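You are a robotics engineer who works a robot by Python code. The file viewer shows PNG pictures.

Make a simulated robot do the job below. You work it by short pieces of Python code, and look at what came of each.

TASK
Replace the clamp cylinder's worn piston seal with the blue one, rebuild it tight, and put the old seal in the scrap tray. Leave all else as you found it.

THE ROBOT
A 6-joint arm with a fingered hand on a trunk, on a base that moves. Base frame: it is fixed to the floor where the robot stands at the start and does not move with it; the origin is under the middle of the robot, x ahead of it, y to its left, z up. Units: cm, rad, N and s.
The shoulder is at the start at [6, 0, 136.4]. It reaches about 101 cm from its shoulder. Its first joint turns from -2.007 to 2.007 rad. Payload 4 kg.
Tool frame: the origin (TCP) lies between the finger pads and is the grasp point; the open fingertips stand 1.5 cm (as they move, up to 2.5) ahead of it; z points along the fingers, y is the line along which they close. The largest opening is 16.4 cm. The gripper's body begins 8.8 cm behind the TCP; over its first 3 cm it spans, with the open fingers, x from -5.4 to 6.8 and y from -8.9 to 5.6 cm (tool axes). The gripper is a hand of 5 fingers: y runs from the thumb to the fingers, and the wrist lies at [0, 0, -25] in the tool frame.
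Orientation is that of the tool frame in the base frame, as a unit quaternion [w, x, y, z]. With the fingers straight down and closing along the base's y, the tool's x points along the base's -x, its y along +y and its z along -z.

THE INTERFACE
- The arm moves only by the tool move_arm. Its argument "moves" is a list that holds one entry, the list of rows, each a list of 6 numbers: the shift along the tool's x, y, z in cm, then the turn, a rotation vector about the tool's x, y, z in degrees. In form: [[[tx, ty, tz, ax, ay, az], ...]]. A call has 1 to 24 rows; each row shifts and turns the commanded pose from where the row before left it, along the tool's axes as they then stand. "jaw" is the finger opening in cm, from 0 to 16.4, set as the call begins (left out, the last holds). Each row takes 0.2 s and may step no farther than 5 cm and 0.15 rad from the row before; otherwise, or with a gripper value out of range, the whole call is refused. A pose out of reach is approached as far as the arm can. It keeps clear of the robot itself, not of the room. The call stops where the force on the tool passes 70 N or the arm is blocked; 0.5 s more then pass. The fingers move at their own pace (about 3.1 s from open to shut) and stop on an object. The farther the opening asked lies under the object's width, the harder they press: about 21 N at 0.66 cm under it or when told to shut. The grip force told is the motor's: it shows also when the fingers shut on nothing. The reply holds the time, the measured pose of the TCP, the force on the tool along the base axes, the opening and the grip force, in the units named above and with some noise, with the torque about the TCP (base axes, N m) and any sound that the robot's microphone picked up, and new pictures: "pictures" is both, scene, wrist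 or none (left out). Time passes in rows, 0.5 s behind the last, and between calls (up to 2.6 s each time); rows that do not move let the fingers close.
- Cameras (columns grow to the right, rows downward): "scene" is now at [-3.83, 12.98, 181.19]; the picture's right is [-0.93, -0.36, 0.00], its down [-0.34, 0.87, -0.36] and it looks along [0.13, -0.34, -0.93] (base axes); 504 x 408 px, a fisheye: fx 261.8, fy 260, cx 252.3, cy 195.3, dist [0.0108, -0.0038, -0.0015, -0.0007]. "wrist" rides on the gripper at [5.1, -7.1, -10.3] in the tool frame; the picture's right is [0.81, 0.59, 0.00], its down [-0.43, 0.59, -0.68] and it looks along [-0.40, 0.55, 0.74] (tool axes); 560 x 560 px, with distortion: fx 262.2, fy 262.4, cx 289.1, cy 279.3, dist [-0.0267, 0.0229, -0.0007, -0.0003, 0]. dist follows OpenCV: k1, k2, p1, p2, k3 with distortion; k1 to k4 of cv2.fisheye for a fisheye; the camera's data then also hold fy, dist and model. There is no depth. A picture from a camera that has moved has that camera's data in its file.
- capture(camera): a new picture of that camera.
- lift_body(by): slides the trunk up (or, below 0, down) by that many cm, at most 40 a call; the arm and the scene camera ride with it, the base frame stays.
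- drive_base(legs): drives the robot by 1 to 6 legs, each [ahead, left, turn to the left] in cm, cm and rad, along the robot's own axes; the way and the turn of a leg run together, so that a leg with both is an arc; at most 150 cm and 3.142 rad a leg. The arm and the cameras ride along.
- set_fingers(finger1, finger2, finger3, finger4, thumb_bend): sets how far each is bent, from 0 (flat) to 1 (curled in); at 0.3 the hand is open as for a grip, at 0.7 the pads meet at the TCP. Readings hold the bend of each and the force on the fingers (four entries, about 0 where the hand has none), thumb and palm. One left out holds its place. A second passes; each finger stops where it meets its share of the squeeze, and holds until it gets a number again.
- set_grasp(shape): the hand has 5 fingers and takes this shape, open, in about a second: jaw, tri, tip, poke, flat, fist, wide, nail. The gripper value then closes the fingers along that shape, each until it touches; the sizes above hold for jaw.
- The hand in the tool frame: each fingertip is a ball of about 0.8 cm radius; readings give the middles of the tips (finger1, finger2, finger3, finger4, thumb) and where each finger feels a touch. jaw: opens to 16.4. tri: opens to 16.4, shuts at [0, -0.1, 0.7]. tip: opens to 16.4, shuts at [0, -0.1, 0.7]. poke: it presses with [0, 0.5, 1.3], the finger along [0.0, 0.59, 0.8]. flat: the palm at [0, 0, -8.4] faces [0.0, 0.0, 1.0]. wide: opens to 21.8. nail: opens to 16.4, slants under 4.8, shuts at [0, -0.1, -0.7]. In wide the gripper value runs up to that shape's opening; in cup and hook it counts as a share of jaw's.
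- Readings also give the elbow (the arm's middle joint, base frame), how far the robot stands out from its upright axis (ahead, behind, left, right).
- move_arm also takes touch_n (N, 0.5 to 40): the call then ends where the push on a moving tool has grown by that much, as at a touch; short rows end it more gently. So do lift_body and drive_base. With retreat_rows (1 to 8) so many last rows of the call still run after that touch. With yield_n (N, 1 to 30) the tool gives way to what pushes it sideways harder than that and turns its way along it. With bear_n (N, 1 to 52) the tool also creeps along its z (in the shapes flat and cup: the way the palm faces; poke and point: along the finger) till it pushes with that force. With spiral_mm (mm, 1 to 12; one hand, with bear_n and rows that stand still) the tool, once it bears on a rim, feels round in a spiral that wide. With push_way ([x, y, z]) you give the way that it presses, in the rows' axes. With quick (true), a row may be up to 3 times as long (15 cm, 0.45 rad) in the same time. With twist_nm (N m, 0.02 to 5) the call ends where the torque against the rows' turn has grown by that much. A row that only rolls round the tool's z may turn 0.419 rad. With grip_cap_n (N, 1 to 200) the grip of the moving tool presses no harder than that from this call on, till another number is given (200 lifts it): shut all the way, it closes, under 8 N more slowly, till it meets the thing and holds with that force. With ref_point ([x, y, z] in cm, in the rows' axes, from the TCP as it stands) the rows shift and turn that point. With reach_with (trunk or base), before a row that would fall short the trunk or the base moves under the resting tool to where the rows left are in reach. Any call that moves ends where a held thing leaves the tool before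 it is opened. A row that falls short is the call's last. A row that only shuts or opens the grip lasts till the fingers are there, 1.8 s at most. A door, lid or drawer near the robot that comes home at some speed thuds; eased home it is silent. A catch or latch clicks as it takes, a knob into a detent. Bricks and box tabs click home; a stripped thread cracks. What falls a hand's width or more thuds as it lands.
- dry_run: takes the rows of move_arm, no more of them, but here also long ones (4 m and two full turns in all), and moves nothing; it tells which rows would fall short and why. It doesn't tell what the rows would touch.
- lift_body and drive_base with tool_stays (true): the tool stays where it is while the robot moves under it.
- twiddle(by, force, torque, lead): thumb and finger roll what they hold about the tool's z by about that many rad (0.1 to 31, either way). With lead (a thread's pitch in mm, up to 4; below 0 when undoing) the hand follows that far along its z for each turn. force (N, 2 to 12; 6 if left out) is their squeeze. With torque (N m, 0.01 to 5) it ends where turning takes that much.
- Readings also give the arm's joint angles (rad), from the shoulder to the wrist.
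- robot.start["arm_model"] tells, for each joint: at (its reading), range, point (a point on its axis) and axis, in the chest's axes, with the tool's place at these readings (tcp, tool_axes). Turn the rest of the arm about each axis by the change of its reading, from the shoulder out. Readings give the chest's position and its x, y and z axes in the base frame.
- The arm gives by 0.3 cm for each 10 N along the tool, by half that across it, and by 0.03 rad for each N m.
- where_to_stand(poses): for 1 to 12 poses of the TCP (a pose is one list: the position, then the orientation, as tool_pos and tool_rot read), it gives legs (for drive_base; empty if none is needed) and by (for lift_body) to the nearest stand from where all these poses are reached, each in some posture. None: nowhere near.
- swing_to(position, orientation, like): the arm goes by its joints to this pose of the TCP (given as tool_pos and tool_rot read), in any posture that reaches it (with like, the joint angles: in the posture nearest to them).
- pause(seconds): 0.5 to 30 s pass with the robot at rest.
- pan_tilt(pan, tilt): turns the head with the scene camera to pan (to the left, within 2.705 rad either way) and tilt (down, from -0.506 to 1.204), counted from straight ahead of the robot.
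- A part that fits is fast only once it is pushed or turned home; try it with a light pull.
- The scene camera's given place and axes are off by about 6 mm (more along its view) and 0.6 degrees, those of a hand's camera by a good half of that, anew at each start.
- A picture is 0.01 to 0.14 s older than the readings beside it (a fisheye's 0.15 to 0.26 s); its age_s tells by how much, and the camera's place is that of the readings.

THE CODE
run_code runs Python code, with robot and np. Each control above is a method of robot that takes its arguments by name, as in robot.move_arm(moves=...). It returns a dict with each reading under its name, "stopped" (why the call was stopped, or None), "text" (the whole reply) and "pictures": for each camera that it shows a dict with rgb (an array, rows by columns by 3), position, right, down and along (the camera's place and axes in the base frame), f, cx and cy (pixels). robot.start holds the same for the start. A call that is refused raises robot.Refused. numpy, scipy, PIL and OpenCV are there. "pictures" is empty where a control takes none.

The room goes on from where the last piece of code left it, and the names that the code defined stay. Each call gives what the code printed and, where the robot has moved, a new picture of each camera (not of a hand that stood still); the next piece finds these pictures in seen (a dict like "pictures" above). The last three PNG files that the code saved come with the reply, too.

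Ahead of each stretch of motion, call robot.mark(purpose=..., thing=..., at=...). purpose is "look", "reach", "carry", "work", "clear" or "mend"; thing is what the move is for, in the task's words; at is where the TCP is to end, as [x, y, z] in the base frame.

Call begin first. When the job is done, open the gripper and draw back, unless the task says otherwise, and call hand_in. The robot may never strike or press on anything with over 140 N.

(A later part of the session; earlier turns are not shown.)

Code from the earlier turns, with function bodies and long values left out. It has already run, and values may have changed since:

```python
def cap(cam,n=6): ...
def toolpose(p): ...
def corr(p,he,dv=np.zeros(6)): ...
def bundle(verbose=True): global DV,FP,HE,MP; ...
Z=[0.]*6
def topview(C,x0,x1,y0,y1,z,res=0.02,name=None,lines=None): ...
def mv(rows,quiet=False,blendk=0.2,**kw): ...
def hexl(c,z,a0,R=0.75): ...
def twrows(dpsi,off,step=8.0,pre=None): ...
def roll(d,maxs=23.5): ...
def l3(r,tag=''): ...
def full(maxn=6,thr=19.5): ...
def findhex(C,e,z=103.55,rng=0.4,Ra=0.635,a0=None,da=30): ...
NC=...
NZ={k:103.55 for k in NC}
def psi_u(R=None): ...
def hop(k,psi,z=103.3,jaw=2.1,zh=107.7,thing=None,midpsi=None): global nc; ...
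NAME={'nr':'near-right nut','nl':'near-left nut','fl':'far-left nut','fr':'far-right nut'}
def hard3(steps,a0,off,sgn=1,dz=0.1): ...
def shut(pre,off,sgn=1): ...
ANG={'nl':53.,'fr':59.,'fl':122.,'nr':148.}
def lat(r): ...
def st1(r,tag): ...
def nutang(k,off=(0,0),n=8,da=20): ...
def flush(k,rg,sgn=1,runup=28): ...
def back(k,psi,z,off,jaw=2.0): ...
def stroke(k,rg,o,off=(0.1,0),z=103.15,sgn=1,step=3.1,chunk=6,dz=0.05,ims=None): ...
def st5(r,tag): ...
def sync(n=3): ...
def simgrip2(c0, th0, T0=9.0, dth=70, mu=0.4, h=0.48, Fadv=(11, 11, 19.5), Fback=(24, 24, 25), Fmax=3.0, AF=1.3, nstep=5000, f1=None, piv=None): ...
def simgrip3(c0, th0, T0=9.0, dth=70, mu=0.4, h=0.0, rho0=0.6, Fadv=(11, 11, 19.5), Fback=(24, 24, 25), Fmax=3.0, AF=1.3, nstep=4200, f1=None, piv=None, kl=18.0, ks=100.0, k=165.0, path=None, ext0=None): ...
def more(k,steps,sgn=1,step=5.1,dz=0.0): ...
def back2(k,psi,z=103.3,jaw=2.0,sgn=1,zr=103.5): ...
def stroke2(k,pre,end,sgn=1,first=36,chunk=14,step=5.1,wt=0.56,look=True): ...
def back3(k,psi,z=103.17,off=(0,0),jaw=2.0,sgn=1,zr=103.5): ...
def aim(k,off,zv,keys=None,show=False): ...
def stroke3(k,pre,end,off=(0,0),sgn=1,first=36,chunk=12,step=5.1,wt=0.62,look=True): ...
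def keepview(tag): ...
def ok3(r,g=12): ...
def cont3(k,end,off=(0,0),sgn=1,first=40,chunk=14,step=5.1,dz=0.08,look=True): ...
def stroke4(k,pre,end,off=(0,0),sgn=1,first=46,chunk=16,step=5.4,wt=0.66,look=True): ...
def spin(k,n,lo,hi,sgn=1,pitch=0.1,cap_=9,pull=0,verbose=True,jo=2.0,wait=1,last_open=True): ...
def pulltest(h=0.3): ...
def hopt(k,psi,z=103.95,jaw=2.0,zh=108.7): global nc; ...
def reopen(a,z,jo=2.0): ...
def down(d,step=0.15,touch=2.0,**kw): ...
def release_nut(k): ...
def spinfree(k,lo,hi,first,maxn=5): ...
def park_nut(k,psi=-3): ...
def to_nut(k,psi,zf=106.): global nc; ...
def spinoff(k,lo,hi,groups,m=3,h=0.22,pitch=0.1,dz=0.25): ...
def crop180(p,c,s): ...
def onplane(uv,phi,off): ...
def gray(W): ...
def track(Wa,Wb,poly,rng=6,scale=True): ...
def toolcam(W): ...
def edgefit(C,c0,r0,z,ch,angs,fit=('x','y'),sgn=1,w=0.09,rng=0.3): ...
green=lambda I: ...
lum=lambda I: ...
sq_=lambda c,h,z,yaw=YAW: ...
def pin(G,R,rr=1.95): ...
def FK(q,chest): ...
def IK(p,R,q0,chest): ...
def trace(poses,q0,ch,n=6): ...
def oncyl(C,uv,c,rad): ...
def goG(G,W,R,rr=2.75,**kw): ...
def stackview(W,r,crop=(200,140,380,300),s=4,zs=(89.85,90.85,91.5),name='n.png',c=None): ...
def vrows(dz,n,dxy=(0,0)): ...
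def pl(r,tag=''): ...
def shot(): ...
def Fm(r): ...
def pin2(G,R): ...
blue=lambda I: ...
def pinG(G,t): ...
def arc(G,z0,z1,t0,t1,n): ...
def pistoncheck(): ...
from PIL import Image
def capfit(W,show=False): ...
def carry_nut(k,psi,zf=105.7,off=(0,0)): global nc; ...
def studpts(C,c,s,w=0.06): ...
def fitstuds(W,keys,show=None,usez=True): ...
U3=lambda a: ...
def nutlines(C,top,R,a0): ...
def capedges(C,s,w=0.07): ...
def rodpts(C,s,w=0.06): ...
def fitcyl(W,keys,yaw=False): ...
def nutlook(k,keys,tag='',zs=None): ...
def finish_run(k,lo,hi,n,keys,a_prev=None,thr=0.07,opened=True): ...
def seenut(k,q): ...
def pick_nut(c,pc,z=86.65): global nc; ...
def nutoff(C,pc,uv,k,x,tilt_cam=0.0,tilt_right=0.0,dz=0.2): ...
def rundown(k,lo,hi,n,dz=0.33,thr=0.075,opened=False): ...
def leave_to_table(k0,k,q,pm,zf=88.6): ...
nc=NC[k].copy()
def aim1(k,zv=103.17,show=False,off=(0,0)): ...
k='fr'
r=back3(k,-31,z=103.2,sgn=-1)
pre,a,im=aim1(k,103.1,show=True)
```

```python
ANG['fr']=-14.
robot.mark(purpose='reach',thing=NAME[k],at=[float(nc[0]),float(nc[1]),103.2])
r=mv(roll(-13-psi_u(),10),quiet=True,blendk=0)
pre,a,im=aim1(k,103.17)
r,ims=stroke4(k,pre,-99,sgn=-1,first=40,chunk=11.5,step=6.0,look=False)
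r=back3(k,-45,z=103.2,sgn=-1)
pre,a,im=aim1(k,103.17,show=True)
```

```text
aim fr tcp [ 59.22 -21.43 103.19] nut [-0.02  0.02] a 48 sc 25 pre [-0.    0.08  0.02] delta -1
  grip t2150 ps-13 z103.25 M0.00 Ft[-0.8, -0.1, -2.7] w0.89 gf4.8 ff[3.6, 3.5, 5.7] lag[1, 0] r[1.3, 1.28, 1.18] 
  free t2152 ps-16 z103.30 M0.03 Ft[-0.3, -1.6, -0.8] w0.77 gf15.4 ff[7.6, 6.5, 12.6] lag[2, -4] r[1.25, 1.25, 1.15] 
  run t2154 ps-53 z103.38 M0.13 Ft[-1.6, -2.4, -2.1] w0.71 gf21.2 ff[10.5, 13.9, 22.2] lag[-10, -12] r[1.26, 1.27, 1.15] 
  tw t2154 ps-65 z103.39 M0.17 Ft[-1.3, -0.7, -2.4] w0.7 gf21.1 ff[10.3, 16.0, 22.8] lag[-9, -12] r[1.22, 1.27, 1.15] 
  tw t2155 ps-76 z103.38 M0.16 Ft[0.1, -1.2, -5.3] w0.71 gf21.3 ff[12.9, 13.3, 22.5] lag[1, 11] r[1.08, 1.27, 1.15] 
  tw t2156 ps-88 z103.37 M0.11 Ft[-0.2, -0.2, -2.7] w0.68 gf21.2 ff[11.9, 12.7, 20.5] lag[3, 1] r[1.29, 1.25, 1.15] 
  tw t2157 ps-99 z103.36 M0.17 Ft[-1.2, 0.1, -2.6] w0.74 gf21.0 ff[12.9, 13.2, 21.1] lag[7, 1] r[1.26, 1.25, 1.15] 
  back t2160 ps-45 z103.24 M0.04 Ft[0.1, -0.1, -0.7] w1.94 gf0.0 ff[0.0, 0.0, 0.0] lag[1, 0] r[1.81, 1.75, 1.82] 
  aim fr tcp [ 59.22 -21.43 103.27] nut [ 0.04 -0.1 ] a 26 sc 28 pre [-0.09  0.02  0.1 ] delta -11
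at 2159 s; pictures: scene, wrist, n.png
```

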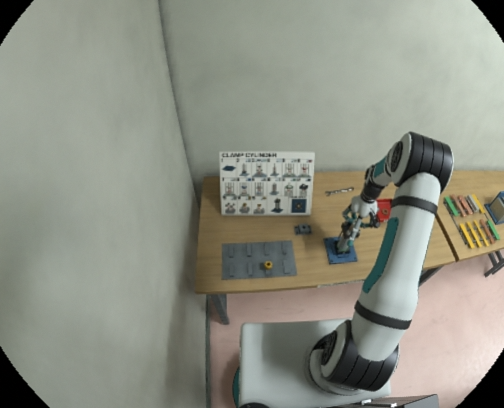

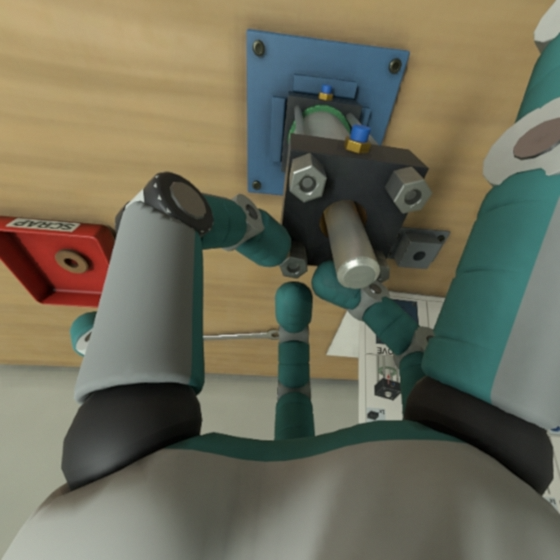

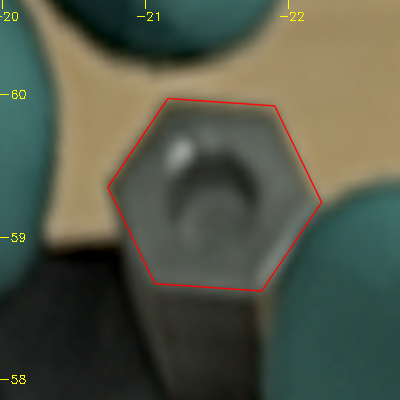

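```python
ANG['fr']=-34.
k='nl'
r=hop(k,-2,z=103.2,midpsi=-45)
pre,a,im=aim1(k,103.15)
r,ims=stroke4(k,pre,-63,sgn=-1,first=36,chunk=12.5,step=6.3,look=False)
r=back3(k,0,z=103.2,sgn=-1)
pre,a,im=aim1(k,103.15,show=True)
```

```text
at nl t2162.3 p[-0.06, -0.1, 103.18] psi-2 F[0.1, 0.4, 0.2] Mz0.0 w1.94 gf0.1 ff[0.1, 0.1, 0.0] 
  aim nl tcp [ 54.76 -17.27 103.17] nut [0.08 0.26] a 52 sc 23 pre [-0.03  0.15  0.02] delta 6
  grip t2165 ps-2 z103.44 M-0.02 Ft[0.1, 0.3, -4.4] w0.64 gf17.1 ff[9.7, 9.5, 13.8] lag[3, 2] r[1.26, 1.29, 1.21] 
  run t2167 ps-38 z103.41 M0.02 Ft[-0.8, -1.5, -6.2] w0.64 gf21.0 ff[15.0, 13.3, 22.3] lag[-6, -1] r[1.2, 1.21, 1.21] 
  tw t2167 ps-51 z103.41 M0.06 Ft[-1.3, 1.3, -7.0] w0.64 gf21.1 ff[14.9, 13.7, 21.8] lag[-6, -1] r[1.2, 1.21, 1.21] 
  tw t2168 ps-63 z103.41 M0.05 Ft[-1.0, -0.5, -6.0] w0.64 gf20.8 ff[15.3, 13.6, 21.8] lag[-6, -1] r[1.2, 1.21, 1.21] 
  back t2171 ps0 z103.17 M-0.01 Ft[-0.2, -0.0, 0.5] w2.01 gf0.0 ff[0.0, 0.0, 0.1] lag[0, -5] r[1.87, 1.87, 1.76] 
  aim nl tcp [ 54.64 -17.28 103.18] nut [0.   0.24] a 56 sc 21 pre [-0.08  0.14  0.03] delta 4
at 2171 s; pictures: scene, wrist, n.png
```

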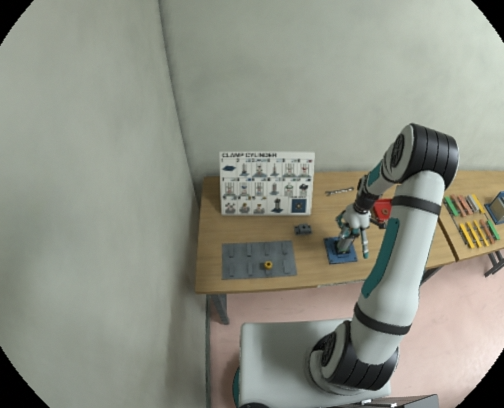

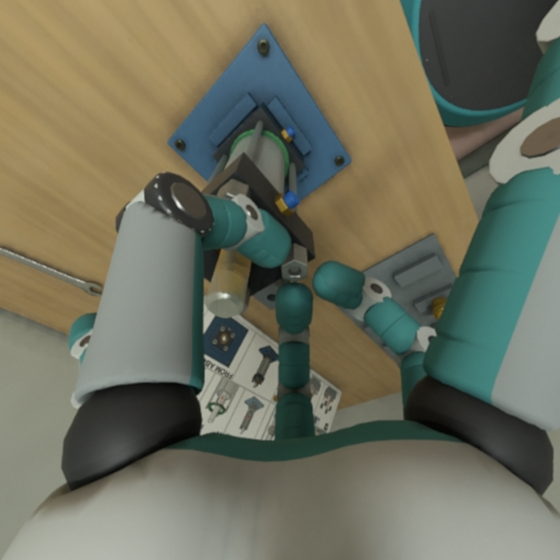

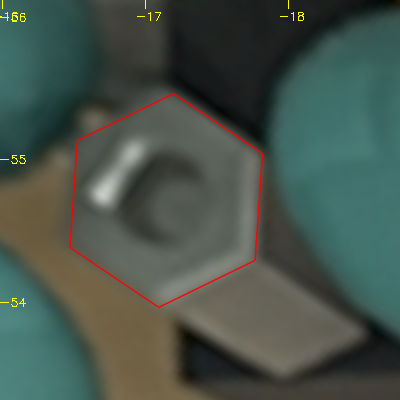

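```python
ANG['nl']=-4.
r,ims=stroke4(k,pre,-63,sgn=-1,first=38,chunk=12.5,step=6.3,look=False)
r=back3(k,0,z=103.2,sgn=-1)
pre,a,im=aim1(k,103.15,show=True)
```

```text
grip t2174 ps0 z103.11 M-0.04 Ft[-0.3, -1.2, -0.9] w0.91 gf20.8 ff[10.8, 10.0, 18.0] lag[6, 0] r[1.18, 1.3, 1.16] 
  run t2175 ps-38 z103.11 M0.08 Ft[-0.2, 0.4, 3.3] w0.82 gf20.8 ff[11.1, 9.2, 16.8] lag[-2, -6] r[1.3, 1.25, 1.21] 
  tw t2176 ps-50 z103.14 M0.06 Ft[-1.9, -2.2, 3.4] w0.82 gf21.1 ff[11.4, 9.0, 18.7] lag[-8, -6] r[1.29, 1.25, 1.21] 
  tw t2177 ps-63 z103.30 M0.10 Ft[0.4, -2.7, -0.5] w0.84 gf21.4 ff[11.7, 9.0, 18.9] lag[-8, -6] r[1.29, 1.25, 1.21] 
  back t2180 ps0 z103.09 M-0.03 Ft[0.5, -0.1, -0.2] w2.0 gf0.2 ff[0.0, 0.0, 0.0] lag[-3, 1] r[1.86, 1.71, 1.82] 
  aim nl tcp [ 54.73 -17.39 103.21] nut [0.1  0.12] a 18 sc 23 pre [-0.09  0.13  0.06] delta -18
at 2180 s; pictures: scene, wrist, n.png
```

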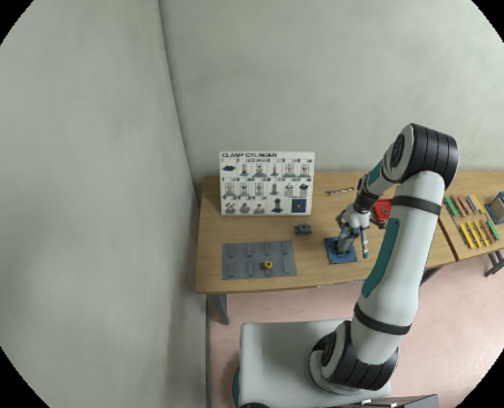

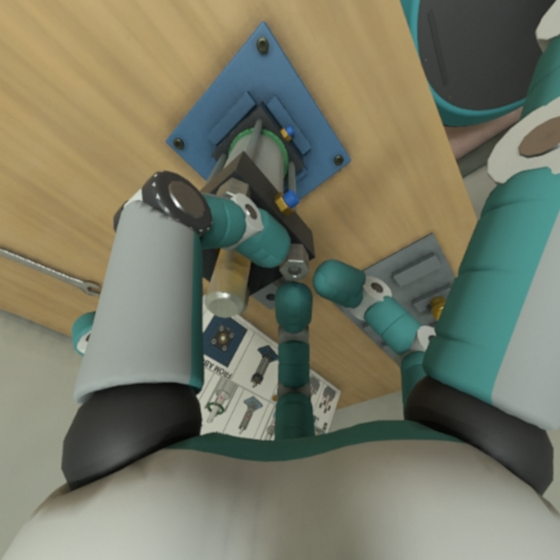

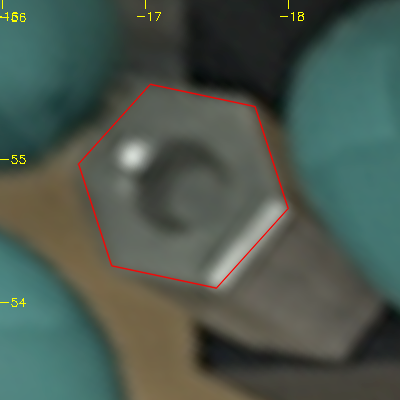

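```python
ANG['nl']=-42.
robot.mark(purpose='reach',thing=NAME[k],at=[float(nc[0]),float(nc[1]),103.2])
r=mv(roll(14-psi_u(),10),quiet=True,blendk=0)
pre,a,im=aim1(k,103.2)
r,ims=stroke4(k,pre,-63,sgn=-1,first=41,chunk=12,step=6.0,look=False)
r=back3(k,-20,z=103.2,sgn=-1)
pre,a,im=aim1(k,103.2,show=True)
```

```text
aim nl tcp [ 54.65 -17.4  103.13] nut [-0.02  0.06] a 22 sc 23 pre [-0.07  0.07 -0.07] delta -8
  grip t2183 ps14 z103.36 M0.00 Ft[1.6, 0.1, -2.8] w0.72 gf17.0 ff[8.9, 9.6, 13.3] lag[0, 3] r[1.17, 1.29, 1.12] 
  run t2185 ps-27 z103.41 M0.12 Ft[0.1, -0.6, -5.3] w0.69 gf21.4 ff[14.0, 14.6, 22.0] lag[-7, -14] r[1.13, 1.23, 1.12] 
  tw t2186 ps-39 z103.41 M0.11 Ft[0.9, -1.5, -5.8] w0.69 gf20.9 ff[13.5, 15.8, 23.1] lag[-7, -12] r[1.13, 1.26, 1.12] 
  tw t2187 ps-51 z103.41 M0.16 Ft[0.1, -2.0, -5.4] w0.67 gf20.9 ff[12.7, 15.7, 23.5] lag[-3, -7] r[1.18, 1.26, 1.12] 
  tw t2187 ps-63 z103.29 M0.15 Ft[2.0, -1.2, -7.9] w0.69 gf20.9 ff[13.5, 17.3, 22.4] lag[-3, 2] r[1.18, 1.31, 1.12] 
  back t2191 ps-20 z103.22 M-0.01 Ft[-0.1, 0.3, -0.6] w1.98 gf0.2 ff[0.0, 0.1, 0.0] lag[-1, 2] r[1.79, 1.74, 1.88] 
  aim nl tcp [ 54.66 -17.32 103.09] nut [-0.08  0.04] a 40 sc 24 pre [ 0.01 -0.03 -0.11] delta 0
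at 2191 s; pictures: scene, wrist, n.png
```

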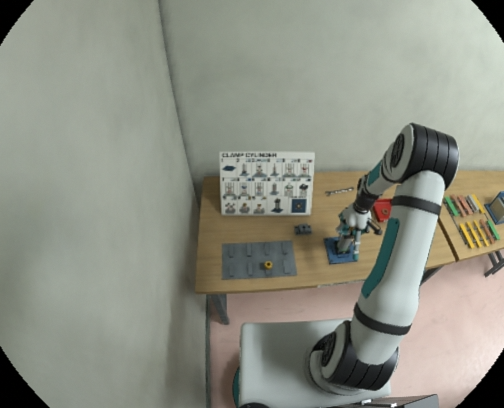

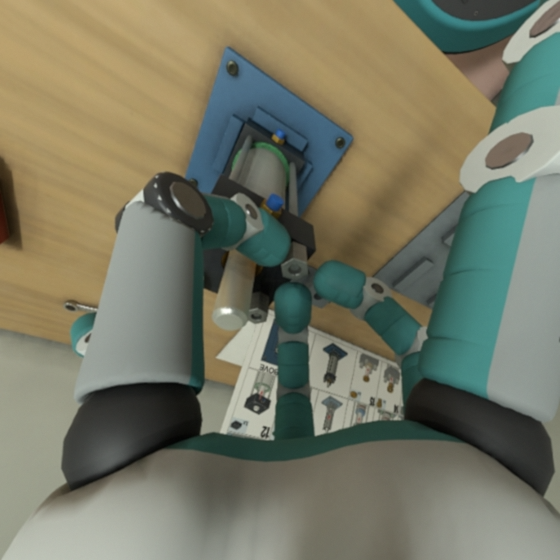

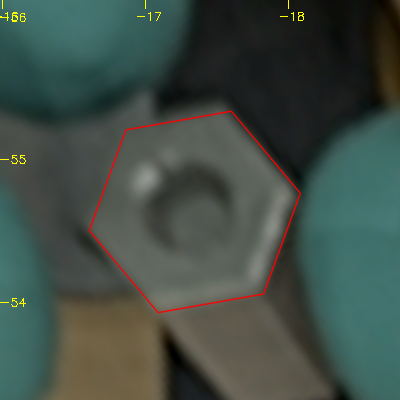

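```python
ANG['nl']=-80.
def stroke5(k,pre,end,first=30,chunk=10,step=5.0,wt=0.6,off=(0,0)):
    robot.mark(purpose='work',thing=NAME[k]+' (tighten)',at=[float(nc[0]),float(nc[1]),103.3])
    r=mv([list(pre)+[0,0,0]]+[Z]*9,jaw=0.0,grip_cap_n=200,quiet=True,blendk=0);st1(r,'grip')
    if not(r['grasp_force']>3 and min(r['finger forces'][i] for i in(1,2,4))>2) or r['stopped']: return r
    w=r['grip_width'];dz=float(np.interp(w,[0.45,0.55,0.66,0.75,0.85,0.95],[0.2,0.15,0.1,0.04,-0.1,-0.18]))
    if r['grasp_force']<12:
        r=mv([[0,0,min(dz,0)/2-0.02,0,0,1.0]]*2+[Z]*4,quiet=True,blendk=0);st1(r,'free');dz=max(dz,0)+0.06;first-=2
    r=full(3,19.5)
    r=mv(twrows(-first,off,6.0,pre=[0,0,dz]),quiet=True,blendk=0);st1(r,'run')
    while (psi_u()-end)>2.5 and ok3(r,8):
        if r['moment'][2]>0.34: break
        r=mv(twrows(-min(chunk,psi_u()-end),off,step),quiet=True,blendk=0);st1(r,'tw')
    return r
robot.mark(purpose='reach',thing=NAME[k],at=[float(nc[0]),float(nc[1]),103.2])
r=mv(roll(15-psi_u(),18),quiet=True,blendk=0)
pre,a,im=aim1(k,103.22)
r=stroke5(k,pre,-63,first=28)
r=back3(k,-20,z=103.2,sgn=-1)
pre,a,im=aim1(k,103.2,show=True)
```

```text
aim nl tcp [ 54.71 -17.32 103.27] nut [0.06 0.12] a 40 sc 21 pre [-0.08  0.04  0.05] delta -25
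  grip t2194 ps15 z103.14 M-0.02 Ft[0.3, -0.1, -3.6] w0.73 gf5.5 ff[4.3, 4.3, 6.8] lag[-1, 1] r[1.19, 1.22, 1.19] 
  free t2195 ps13 z103.16 M-0.01 Ft[-0.6, -0.1, -3.2] w0.7 gf4.8 ff[4.3, 4.2, 7.1] lag[-4, 1] r[1.25, 1.22, 1.19] 
  run t2198 ps-13 z103.35 M0.11 Ft[1.7, 0.8, -7.9] w0.72 gf17.9 ff[11.4, 12.1, 18.5] lag[-14, -8] r[1.25, 1.27, 1.19] 
  tw t2199 ps-23 z103.36 M0.15 Ft[3.4, -2.3, -8.2] w0.69 gf21.4 ff[14.3, 15.5, 23.7] lag[-17, -8] r[1.37, 1.27, 1.09] 
  tw t2200 ps-33 z103.45 M0.13 Ft[2.8, -2.4, -8.6] w0.63 gf21.0 ff[14.4, 17.3, 23.9] lag[-14, -7] r[1.34, 1.26, 1.09] 
  tw t2201 ps-43 z103.47 M0.16 Ft[3.9, -1.0, -7.6] w0.62 gf21.0 ff[13.9, 14.4, 24.9] lag[20, 10] r[1.27, 1.26, 1.09] 
  tw t2202 ps-53 z103.47 M0.15 Ft[0.2, -2.0, -8.3] w0.62 gf20.3 ff[16.2, 12.7, 25.0] lag[11, 6] r[1.4, 1.18, 1.25] 
  tw t2203 ps-63 z103.43 M0.11 Ft[-0.7, -1.8, -8.7] w0.62 gf21.2 ff[16.2, 12.4, 24.9] lag[5, 6] r[1.3, 1.18, 1.25] 
  back t2206 ps-20 z103.22 M-0.03 Ft[0.7, -0.1, -0.5] w1.92 gf0.1 ff[0.0, 0.0, 0.0] lag[2, -1] r[1.87, 1.81, 1.84] 
  aim nl tcp [ 54.79 -17.42 103.21] nut [0.04 0.02] a 18 sc 23 pre [0.05 0.04 0.01] delta 22
at 2206 s; pictures: scene, wrist, n.png
```

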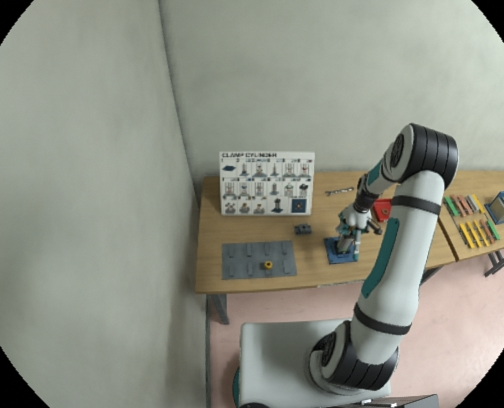

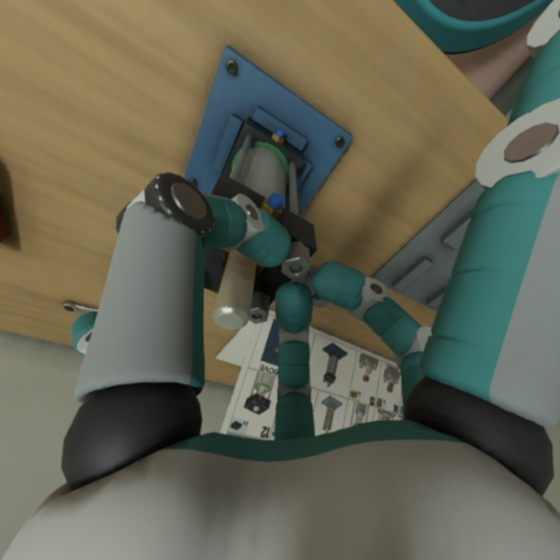

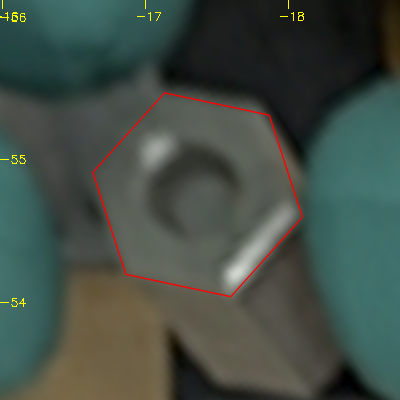

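```python
ANG['nl']=-102.
robot.mark(purpose='reach',thing=NAME[k],at=[float(nc[0]),float(nc[1]),103.2])
r=mv(roll(15-psi_u(),18),quiet=True,blendk=0)
pre,a,im=aim1(k,103.25)
r=stroke5(k,pre,-63,first=42,chunk=9)
r=back3(k,-20,z=103.2,sgn=-1)
pre,a,im=aim1(k,103.2,show=True)
```

```text
aim nl tcp [ 54.72 -17.28 103.17] nut [-0.06  0.12] a 22 sc 25 pre [ 0.05  0.03 -0.08] delta -7
  grip t2210 ps15 z103.23 M0.04 Ft[-0.0, 0.1, -1.8] w0.64 gf21.5 ff[10.7, 12.5, 18.4] lag[-5, -2] r[1.25, 1.38, 1.1] 
  run t2212 ps-27 z103.27 M0.12 Ft[0.2, -1.0, -5.2] w0.64 gf21.5 ff[11.1, 15.8, 22.4] lag[-9, -20] r[1.25, 1.42, 1.1] 
  tw t2213 ps-36 z103.42 M0.14 Ft[3.3, 0.3, -5.9] w0.61 gf20.7 ff[11.0, 19.2, 23.4] lag[-10, -14] r[1.1, 1.38, 1.1] 
  tw t2214 ps-45 z103.46 M0.00 Ft[-2.9, -0.8, -3.6] w0.03 gf5.0 ff[0.0, 6.1, 0.1] lag[-12, 32] r[0.69, 1.02, 0.99] stopped in row 2: the held thing left the tool; the commanded pose is now the measured one
  back t2217 ps-20 z102.92 M-0.02 Ft[-0.4, 0.4, -0.2] w2.11 gf0.0 ff[0.0, 0.1, 0.0] lag[-3, 2] r[1.86, 1.84, 1.89] 
  aim nl tcp [ 54.5  -17.42 103.02] nut [ 0.02 -0.02] a 18 sc 27 pre [-0.15  0.1  -0.15] delta 22
at 2217 s; pictures: scene, wrist, n.png
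```

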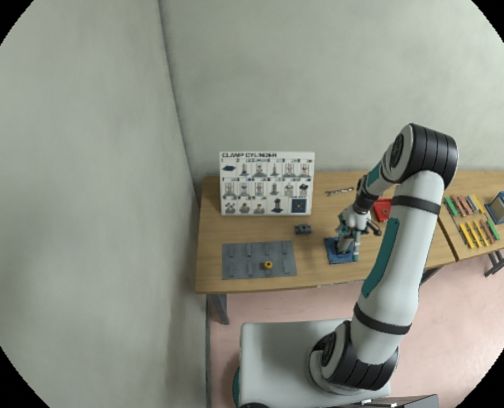

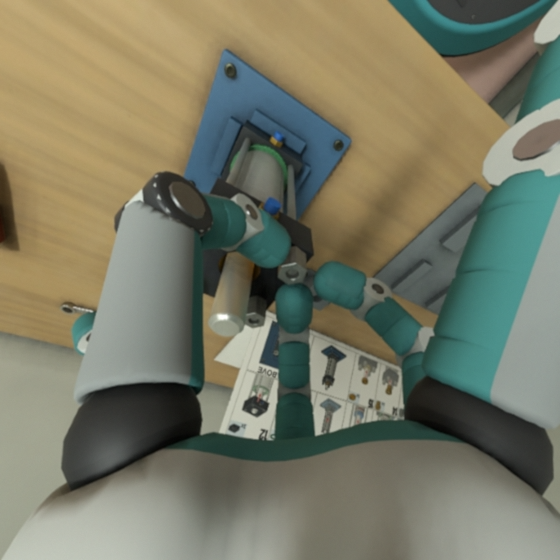

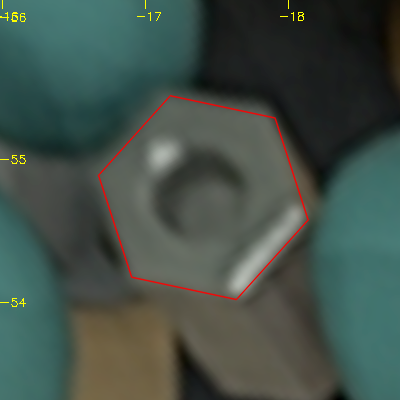

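```python
k='nr'
r=hop(k,-104,z=103.2,midpsi=-28)
pre,a,im=aim1(k,103.17)
r=stroke5(k,pre,-188,first=40,chunk=11,step=5.5)
r=back3(k,-125,z=103.2,sgn=-1)
pre,a,im=aim1(k,103.17,show=True)
```

```text
at nr t2220.7 p[-0.16, 0.02, 103.08] psi-104 F[-0.5, 0.2, -0.2] Mz0.0 w2.06 gf0.1 ff[0.4, 0.0, 0.0] 
  aim nr tcp [ 54.8  -21.63 102.97] nut [-0.14  0.12] a 4 sc 26 pre [ 0.09  0.01 -0.15] delta 12
  grip t2223 ps-104 z103.33 M-0.02 Ft[-0.5, 0.8, -2.8] w0.84 gf4.9 ff[4.5, 4.2, 5.6] lag[-2, -1] r[1.26, 1.33, 1.19] 
  free t2224 ps-106 z103.26 M-0.02 Ft[0.1, -0.3, -0.3] w0.72 gf14.7 ff[7.7, 7.9, 11.2] lag[-2, 2] r[1.26, 1.29, 1.19] 
  run t2228 ps-144 z103.30 M0.13 Ft[0.3, 0.8, -3.3] w0.64 gf20.6 ff[12.7, 10.4, 18.7] lag[-4, -9] r[1.23, 1.04, 1.08] 
  tw t2229 ps-155 z103.29 M0.13 Ft[0.2, 0.8, -2.3] w0.64 gf20.6 ff[12.6, 10.8, 19.0] lag[-4, -9] r[1.23, 1.04, 1.08] 
  tw t2230 ps-166 z103.30 M0.20 Ft[0.0, 0.0, -2.7] w0.64 gf21.2 ff[13.4, 12.2, 20.9] lag[-10, -13] r[1.32, 1.21, 1.08] 
  tw t2230 ps-177 z103.31 M0.11 Ft[0.6, 0.1, -3.2] w0.67 gf21.4 ff[14.6, 13.0, 21.6] lag[-4, -6] r[1.24, 1.2, 1.08] 
  tw t2231 ps-188 z103.38 M0.14 Ft[1.1, -0.3, -2.6] w0.68 gf21.2 ff[14.7, 13.3, 22.6] lag[-3, -6] r[1.3, 1.25, 1.21] 
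  back t2234 ps-125 z103.19 M0.01 Ft[-0.1, -0.9, -0.9] w1.93 gf0.1 ff[0.4, 0.0, 0.0] lag[4, -4] r[1.82, 1.81, 1.78] 
  aim nr tcp [ 55.01 -21.7  103.15] nut [-0.06  0.02] a 22 sc 27 pre [-0.01 -0.12 -0.02] delta -27
at 2234 s; pictures: scene, wrist, n.png
```

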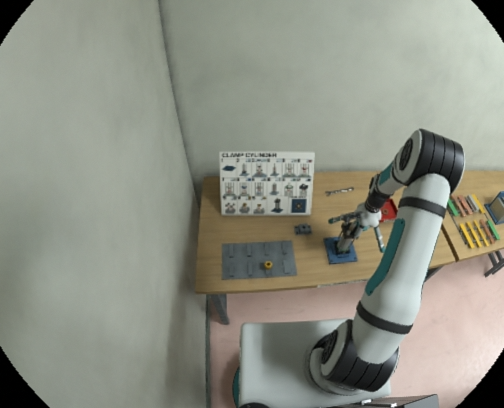

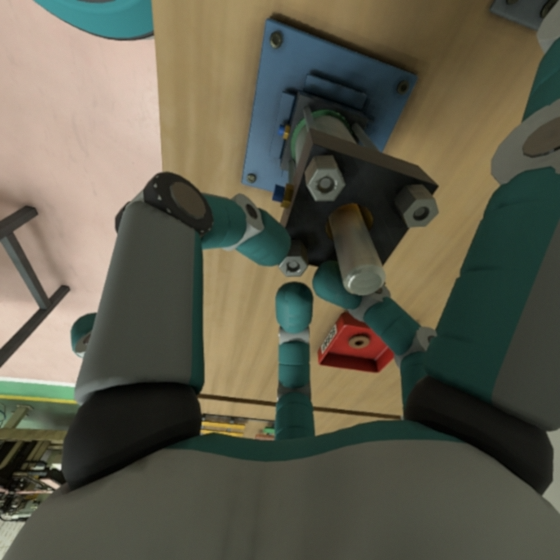

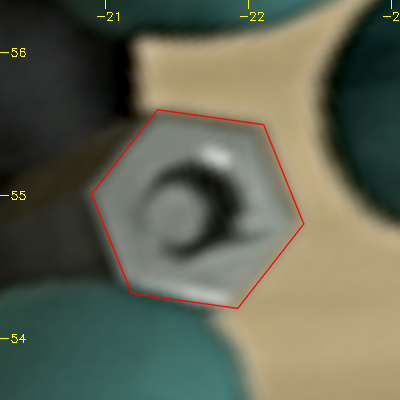

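```python
ANG['nr']=-98.
robot.mark(purpose='reach',thing=NAME[k],at=[float(nc[0]),float(nc[1]),103.2])
r=mv(roll(-107-psi_u(),18),quiet=True,blendk=0)
pre,a,im=aim1(k,103.15)
r=stroke5(k,pre,-188,first=40,chunk=10.5,step=5.3)
r=back3(k,-110,z=103.2,sgn=-1)
pre,a,im=aim1(k,103.15,show=True)
```

```text
aim nr tcp [ 55.08 -21.64 103.01] nut [0.04 0.14] a 20 sc 28 pre [ 0.09 -0.11 -0.14] delta -7
  grip t2237 ps-107 z103.38 M0.02 Ft[0.2, -0.8, -1.6] w0.77 gf14.0 ff[8.2, 9.0, 13.2] lag[4, 4] r[1.2, 1.24, 1.08] 
  run t2240 ps-147 z103.43 M0.09 Ft[1.4, 0.4, -2.1] w0.72 gf21.3 ff[11.1, 15.5, 19.4] lag[-6, -17] r[1.23, 1.36, 1.08] 
  tw t2241 ps-158 z103.34 M0.12 Ft[3.1, -0.4, -4.4] w0.68 gf21.2 ff[12.2, 18.5, 22.7] lag[-3, -15] r[1.09, 1.39, 1.2] 
  tw t2242 ps-168 z103.35 M0.18 Ft[2.8, 0.9, -4.0] w0.69 gf22.5 ff[0.1, 19.1, 24.5] lag[-3, -15] r[1.09, 1.39, 1.2] 
  back t2245 ps-110 z103.12 M0.01 Ft[-0.2, 0.6, 0.4] w1.96 gf0.0 ff[0.0, 0.0, 0.1] lag[-4, 3] r[1.71, 1.89, 1.82] 
  aim nr tcp [ 55.02 -21.88 103.03] nut [-0.02 -0.02] a 18 sc 28 pre [ 0.15 -0.13 -0.12] delta -8
at 2245 s; pictures: scene, wrist, n.png
```

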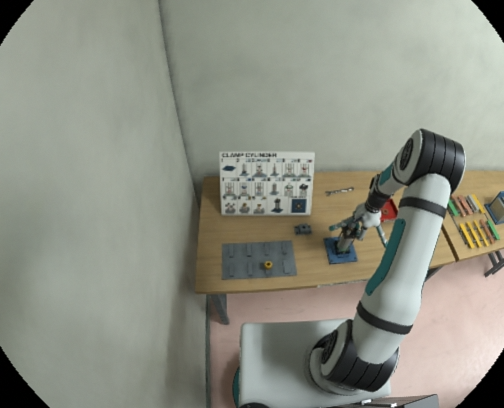

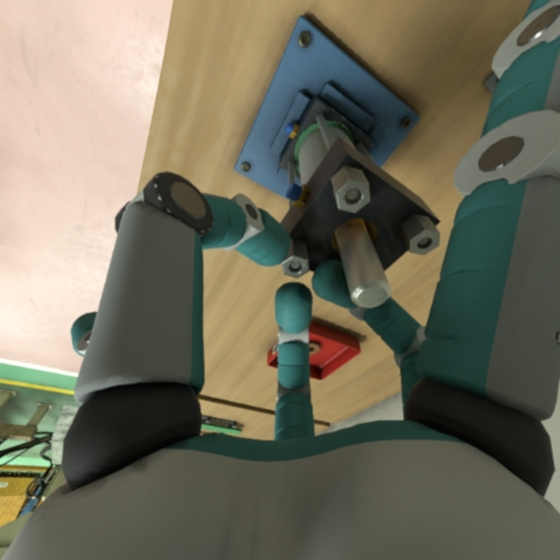

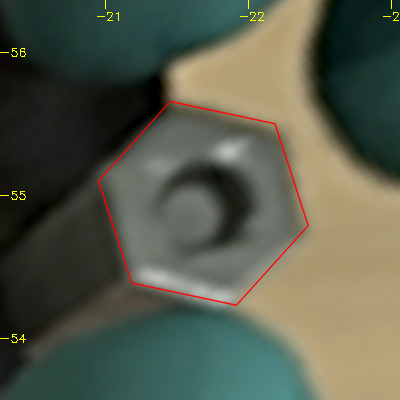

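```python
ANG['nr']=-102.
def stroke6(k,pre,end,rate=15.,press=0.0):
    robot.mark(purpose='work',thing=NAME[k]+' (tighten)',at=[float(nc[0]),float(nc[1]),103.3])
    r=mv([list(pre)+[0,0,0]]+[Z]*9,jaw=0.0,grip_cap_n=200,quiet=True,blendk=0);st1(r,'grip')
    if not(r['grasp_force']>3 and sorted(r['finger forces'][i] for i in(1,2,4))[1]>2) or r['stopped'] or r['grip_width']<0.42: return r
    w=r['grip_width'];dz=float(np.interp(w,[0.45,0.55,0.66,0.75,0.85,0.95],[0.22,0.18,0.12,0.04,-0.08,-0.16]))+press
    if r['grasp_force']<12:
        r=mv([[0,0,min(dz,0)/2-0.02,0,0,1.0]]*2+[Z]*4,quiet=True,blendk=0);st1(r,'free');dz=max(dz,0)+0.06
    r=full(3,19.5)
    r=mv([[0,0,dz,0,0,6]]+roll(end-psi_u()+6,rate),quiet=True,blendk=0);st1(r,'run')
    return r
pre,a,im=aim1(k,103.12)
r=stroke6(k,pre,-188,rate=18)
r=back3(k,-110,z=103.2,sgn=-1)
pre,a,im=aim1(k,103.15,show=True)
```

```text
aim nr tcp [ 55.02 -21.88 103.03] nut [-0.02 -0.02] a 18 sc 28 pre [ 0.15 -0.13 -0.09] delta -8
  grip t2248 ps-110 z103.46 M0.00 Ft[-1.3, 0.7, -3.0] w0.63 gf17.1 ff[9.8, 9.8, 14.2] lag[1, 3] r[1.31, 1.31, 1.1] 
  run t2250 ps-188 z103.42 M0.20 Ft[1.6, -0.7, -7.7] w0.59 gf20.6 ff[13.8, 17.3, 24.0] lag[-20, -25] r[1.25, 1.45, 1.1] 
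  back t2255 ps-110 z103.28 M0.02 Ft[0.1, 0.3, -0.2] w1.95 gf0.1 ff[0.0, 0.0, 0.1] lag[-2, 0] r[1.81, 1.86, 1.78] 
  aim nr tcp [ 54.89 -21.66 103.17] nut [-0.06  0.1 ] a 56 sc 26 pre [ 0.1  -0.02  0.02] delta 14
at 2255 s; pictures: scene, wrist, n.png
```

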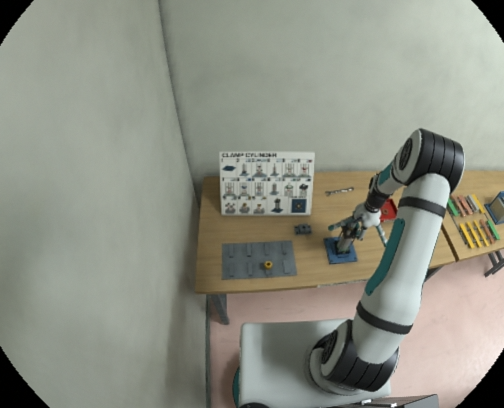

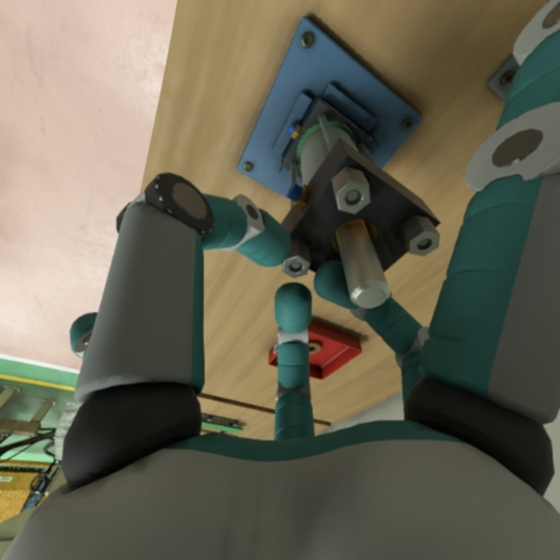

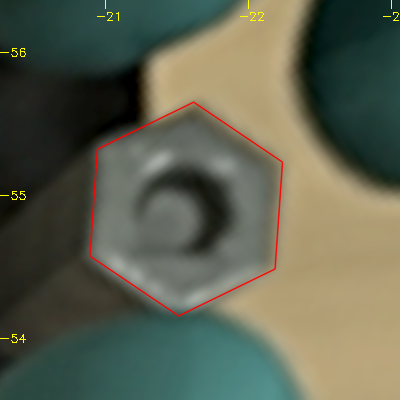

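```python
ANG['nr']=-124.
k='fl'
r=hop(k,-75,z=103.2,midpsi=-118)
pre,a,im=aim1(k,103.15)
r=stroke6(k,pre,-152,rate=18)
r=back3(k,-78,z=103.2,sgn=-1)
pre,a,im=aim1(k,103.15,show=True)
```

```text
at fl t2257.3 p[-0.02, 0.03, 103.13] psi-75 F[0.2, -0.2, 0.3] Mz-0.02 w1.95 gf0.0 ff[0.0, 0.0, 0.1] 
  aim fl tcp [ 59.14 -17.16 103.26] nut [ 0.26 -0.1 ] a 22 sc 28 pre [-0.07  0.1   0.11] delta 23
  grip t2259 ps-75 z103.19 M0.03 Ft[-0.1, -1.3, -3.6] w0.89 gf5.3 ff[4.3, 2.5, 6.5] lag[2, 4] r[1.38, 1.14, 1.27] 
  free t2261 ps-77 z103.35 M0.01 Ft[-0.7, -0.4, -1.4] w0.76 gf14.1 ff[7.2, 5.3, 11.7] lag[-4, -2] r[1.35, 1.2, 1.27] 
  run t2264 ps-152 z103.38 M0.20 Ft[-2.6, 0.6, -5.5] w0.76 gf21.1 ff[20.1, 8.4, 27.4] lag[-20, -9] r[1.56, 0.94, 1.13] 
  back t2268 ps-78 z103.20 M0.01 Ft[-0.5, 0.4, -0.0] w2.0 gf0.0 ff[0.0, 0.0, 0.0] lag[-3, -3] r[1.78, 1.84, 1.93] 
  aim fl tcp [ 59.08 -17.19 103.17] nut [0.14 0.02] a 54 sc 27 pre [0.09 0.07 0.02] delta -12
at 2268 s; pictures: scene, wrist, n.png
```

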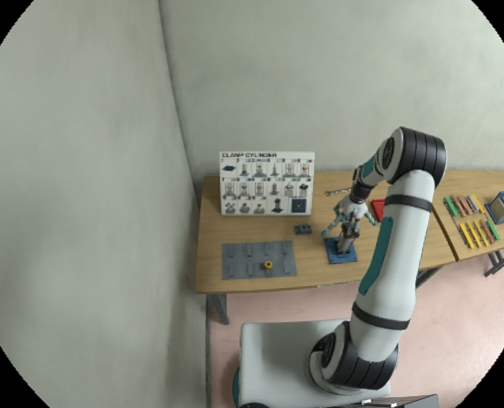

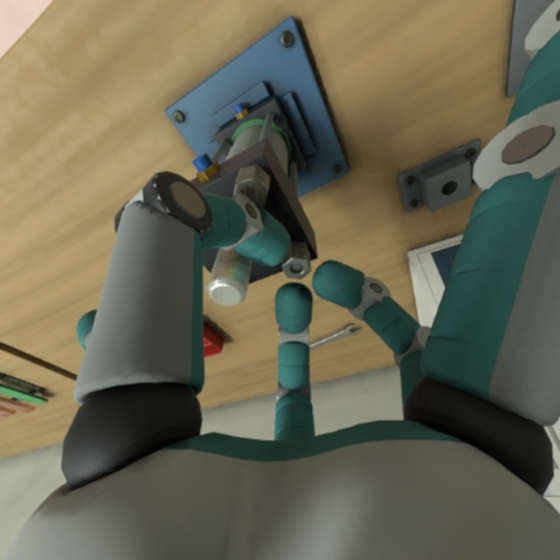

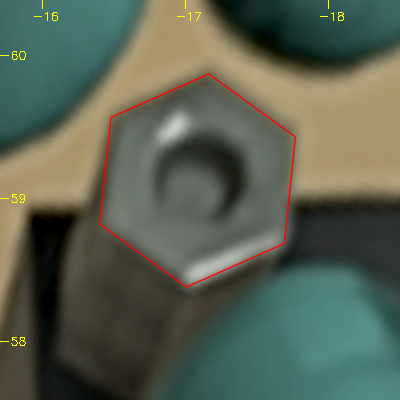

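```python
ANG['fl']=-6.
k='fr'
r=hop(k,-13,z=103.2,midpsi=-82)
pre,a,im=aim1(k,103.15)
r=stroke6(k,pre,-99,rate=18)
r=back3(k,-30,z=103.2,sgn=-1)
pre,a,im=aim1(k,103.15,show=True)
```

```text
at fr t2271.3 p[0.19, 0.15, 103.15] psi-13 F[1.2, 0.5, 0.4] Mz-0.01 w2.04 gf0.1 ff[0.4, 0.0, 0.1] 
  aim fr tcp [ 59.27 -21.3  103.19] nut [ 0.   -0.02] a 26 sc 23 pre [-0.02 -0.1   0.04] delta 21
  grip t2274 ps-13 z103.18 M0.02 Ft[-0.4, -0.4, -1.1] w0.93 gf14.8 ff[7.2, 8.8, 12.4] lag[4, 0] r[1.28, 1.25, 1.21] 
  run t2277 ps-99 z103.33 M0.15 Ft[1.5, -1.6, -2.4] w0.83 gf20.9 ff[13.1, 12.6, 18.5] lag[-16, -8] r[1.28, 1.36, 1.01] 
  back t2280 ps-30 z103.16 M-0.01 Ft[-0.2, -0.5, -0.1] w2.06 gf0.2 ff[0.0, 0.0, 0.0] lag[-2, -3] r[1.89, 1.75, 1.75] 
  aim fr tcp [ 59.35 -21.4  103.14] nut [0.04 0.  ] a 24 sc 24 pre [ 0.05 -0.01 -0.01] delta 6
at 2280 s; pictures: scene, wrist, n.png
```

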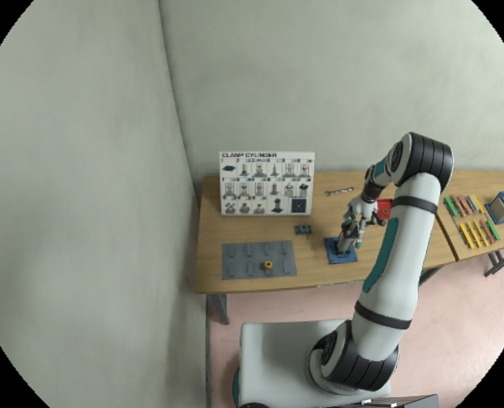

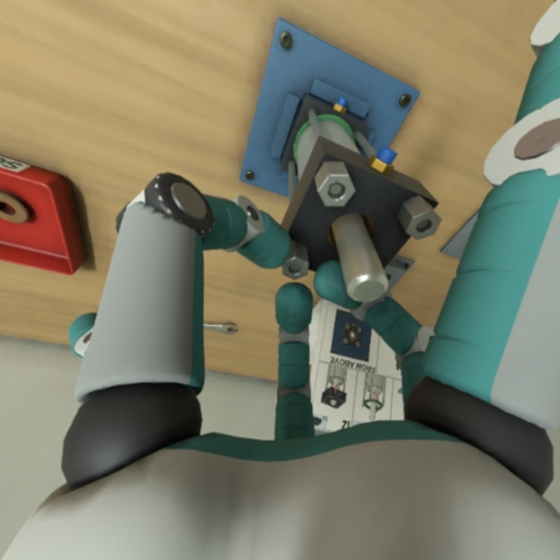

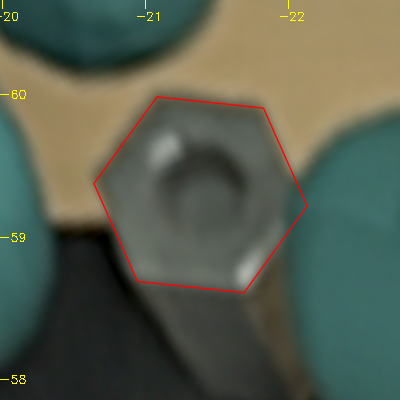

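```python
ANG['fr']=-36.
robot.mark(purpose='reach',thing=NAME[k],at=[float(nc[0]),float(nc[1]),103.3])
r=mv(roll(-16-psi_u(),18),quiet=True,blendk=0)
pre,a,im=aim1(k,103.3)
r=stroke6(k,pre,-99,rate=18)
r=back3(k,-30,z=103.25,sgn=-1)
pre,a,im=aim1(k,103.25,show=True)
```

```text
aim fr tcp [ 59.3  -21.5  103.12] nut [-0.04 -0.1 ] a 24 sc 23 pre [ 0.09 -0.   -0.15] delta 20
  grip t2283 ps-16 z103.50 M0.00 Ft[0.9, 1.1, -2.5] w0.67 gf16.1 ff[7.5, 10.1, 13.9] lag[-2, 0] r[1.27, 1.29, 1.23] 
  run t2286 ps-99 z103.41 M0.20 Ft[3.2, 2.9, -3.6] w0.58 gf20.8 ff[11.2, 18.0, 20.4] lag[-17, -21] r[1.04, 1.39, 1.23] 
  back t2290 ps-30 z103.11 M0.03 Ft[0.5, 0.3, -0.5] w2.07 gf0.0 ff[0.0, 0.0, 0.0] lag[-3, -2] r[1.87, 1.81, 1.8] 
  aim fr tcp [ 59.21 -21.32 103.16] nut [-0.02  0.08] a 20 sc 27 pre [-0.02  0.03 -0.09] delta 10
at 2290 s; pictures: scene, wrist, n.png
```

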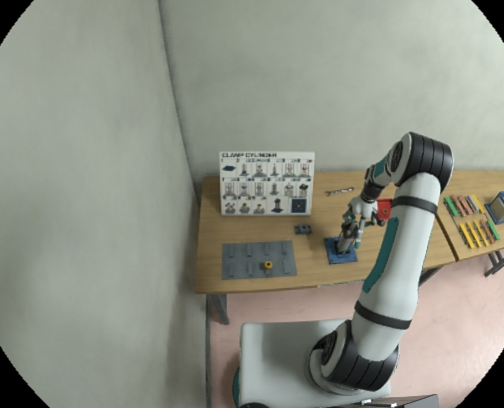

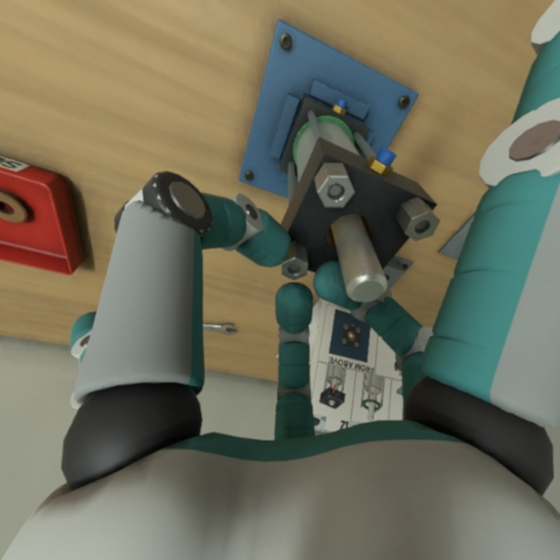

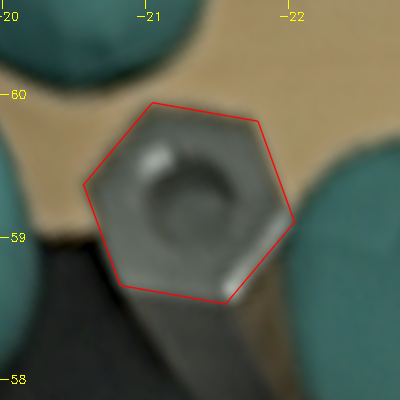

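```python
ANG['fr']=-40.
k='nl'
r=hop(k,14,z=103.2,midpsi=-30)
pre,a,im=aim1(k,103.17)
r=stroke6(k,pre,-64,rate=18)
r=back3(k,-25,z=103.25,sgn=-1)
pre,a,im=aim1(k,103.2,show=True)
```

```text
at nl t2292.6 p[-0.27, 0.05, 102.99] psi14 F[0.2, 0.7, 1.3] Mz-0.04 w2.07 gf0.0 ff[0.1, 0.1, 0.1] 
  aim nl tcp [ 54.58 -17.3  103.07] nut [0.02 0.14] a 22 sc 22 pre [-0.15  0.02 -0.1 ] delta -8
  grip t2295 ps14 z103.37 M-0.01 Ft[-0.8, -0.6, -3.9] w0.69 gf17.5 ff[9.7, 10.3, 13.5] lag[-3, 0] r[1.28, 1.2, 1.23] 
  run t2298 ps-64 z103.41 M0.20 Ft[1.7, -4.1, -5.9] w0.56 gf21.5 ff[14.0, 16.1, 24.5] lag[-16, -24] r[1.26, 1.4, 1.1] 
  back t2301 ps-25 z103.31 M0.02 Ft[0.1, 0.9, 1.0] w1.98 gf0.0 ff[0.0, 0.0, 0.0] lag[-1, 0] r[1.85, 1.71, 1.81] 
  aim nl tcp [ 54.8  -17.26 103.22] nut [0.  0.1] a 0 sc 23 pre [ 0.07 -0.05  0.02] delta -25
at 2301 s; pictures: scene, wrist, n.png
```

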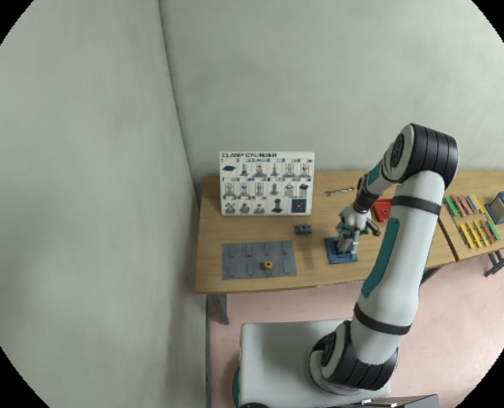

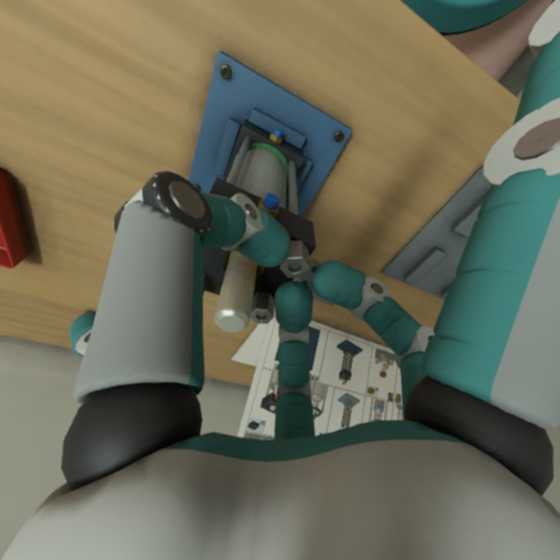

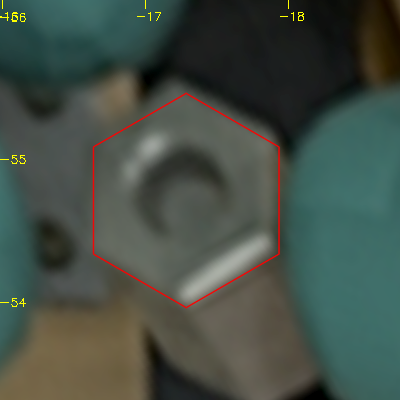

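```python
ANG['nl']=-119.
k='fl'
r=hop(k,-75,z=103.2,midpsi=-28)
pre,a,im=aim1(k,103.17)
r=stroke6(k,pre,-153,rate=18)
r=back3(k,-120,z=103.25,sgn=-1)
pre,a,im=aim1(k,103.2,show=True)
```

```text
at fl t2303.7 p[0.04, -0.03, 103.23] psi-75 F[-0.5, -0.5, -0.1] Mz-0.03 w1.98 gf0.1 ff[0.1, 0.1, 0.0] 
  aim fl tcp [ 59.04 -17.08 103.28] nut [0.08 0.  ] a 54 sc 27 pre [-0.03  0.02  0.11] delta -9
  grip t2306 ps-75 z103.19 M0.00 Ft[-0.5, 0.5, -1.2] w0.85 gf14.3 ff[8.6, 6.7, 11.5] lag[-1, -1] r[1.28, 1.18, 1.22] 
  run t2310 ps-153 z103.32 M-0.03 Ft[3.3, -1.4, -1.8] w0.65 gf21.2 ff[0.1, 15.1, 15.0] lag[-20, -28] r[0.58, 0.97, 0.87] 
  back t2313 ps-120 z103.23 M-0.03 Ft[-0.5, 0.4, -0.3] w1.86 gf0.2 ff[0.0, 0.0, 0.0] lag[-2, -1] r[1.85, 1.68, 1.81] 
  aim fl tcp [ 58.97 -17.1  103.17] nut [ 0.06 -0.08] a 0 sc 28 pre [-0.03  0.11 -0.03] delta 0
at 2313 s; pictures: scene, wrist, n.png
```

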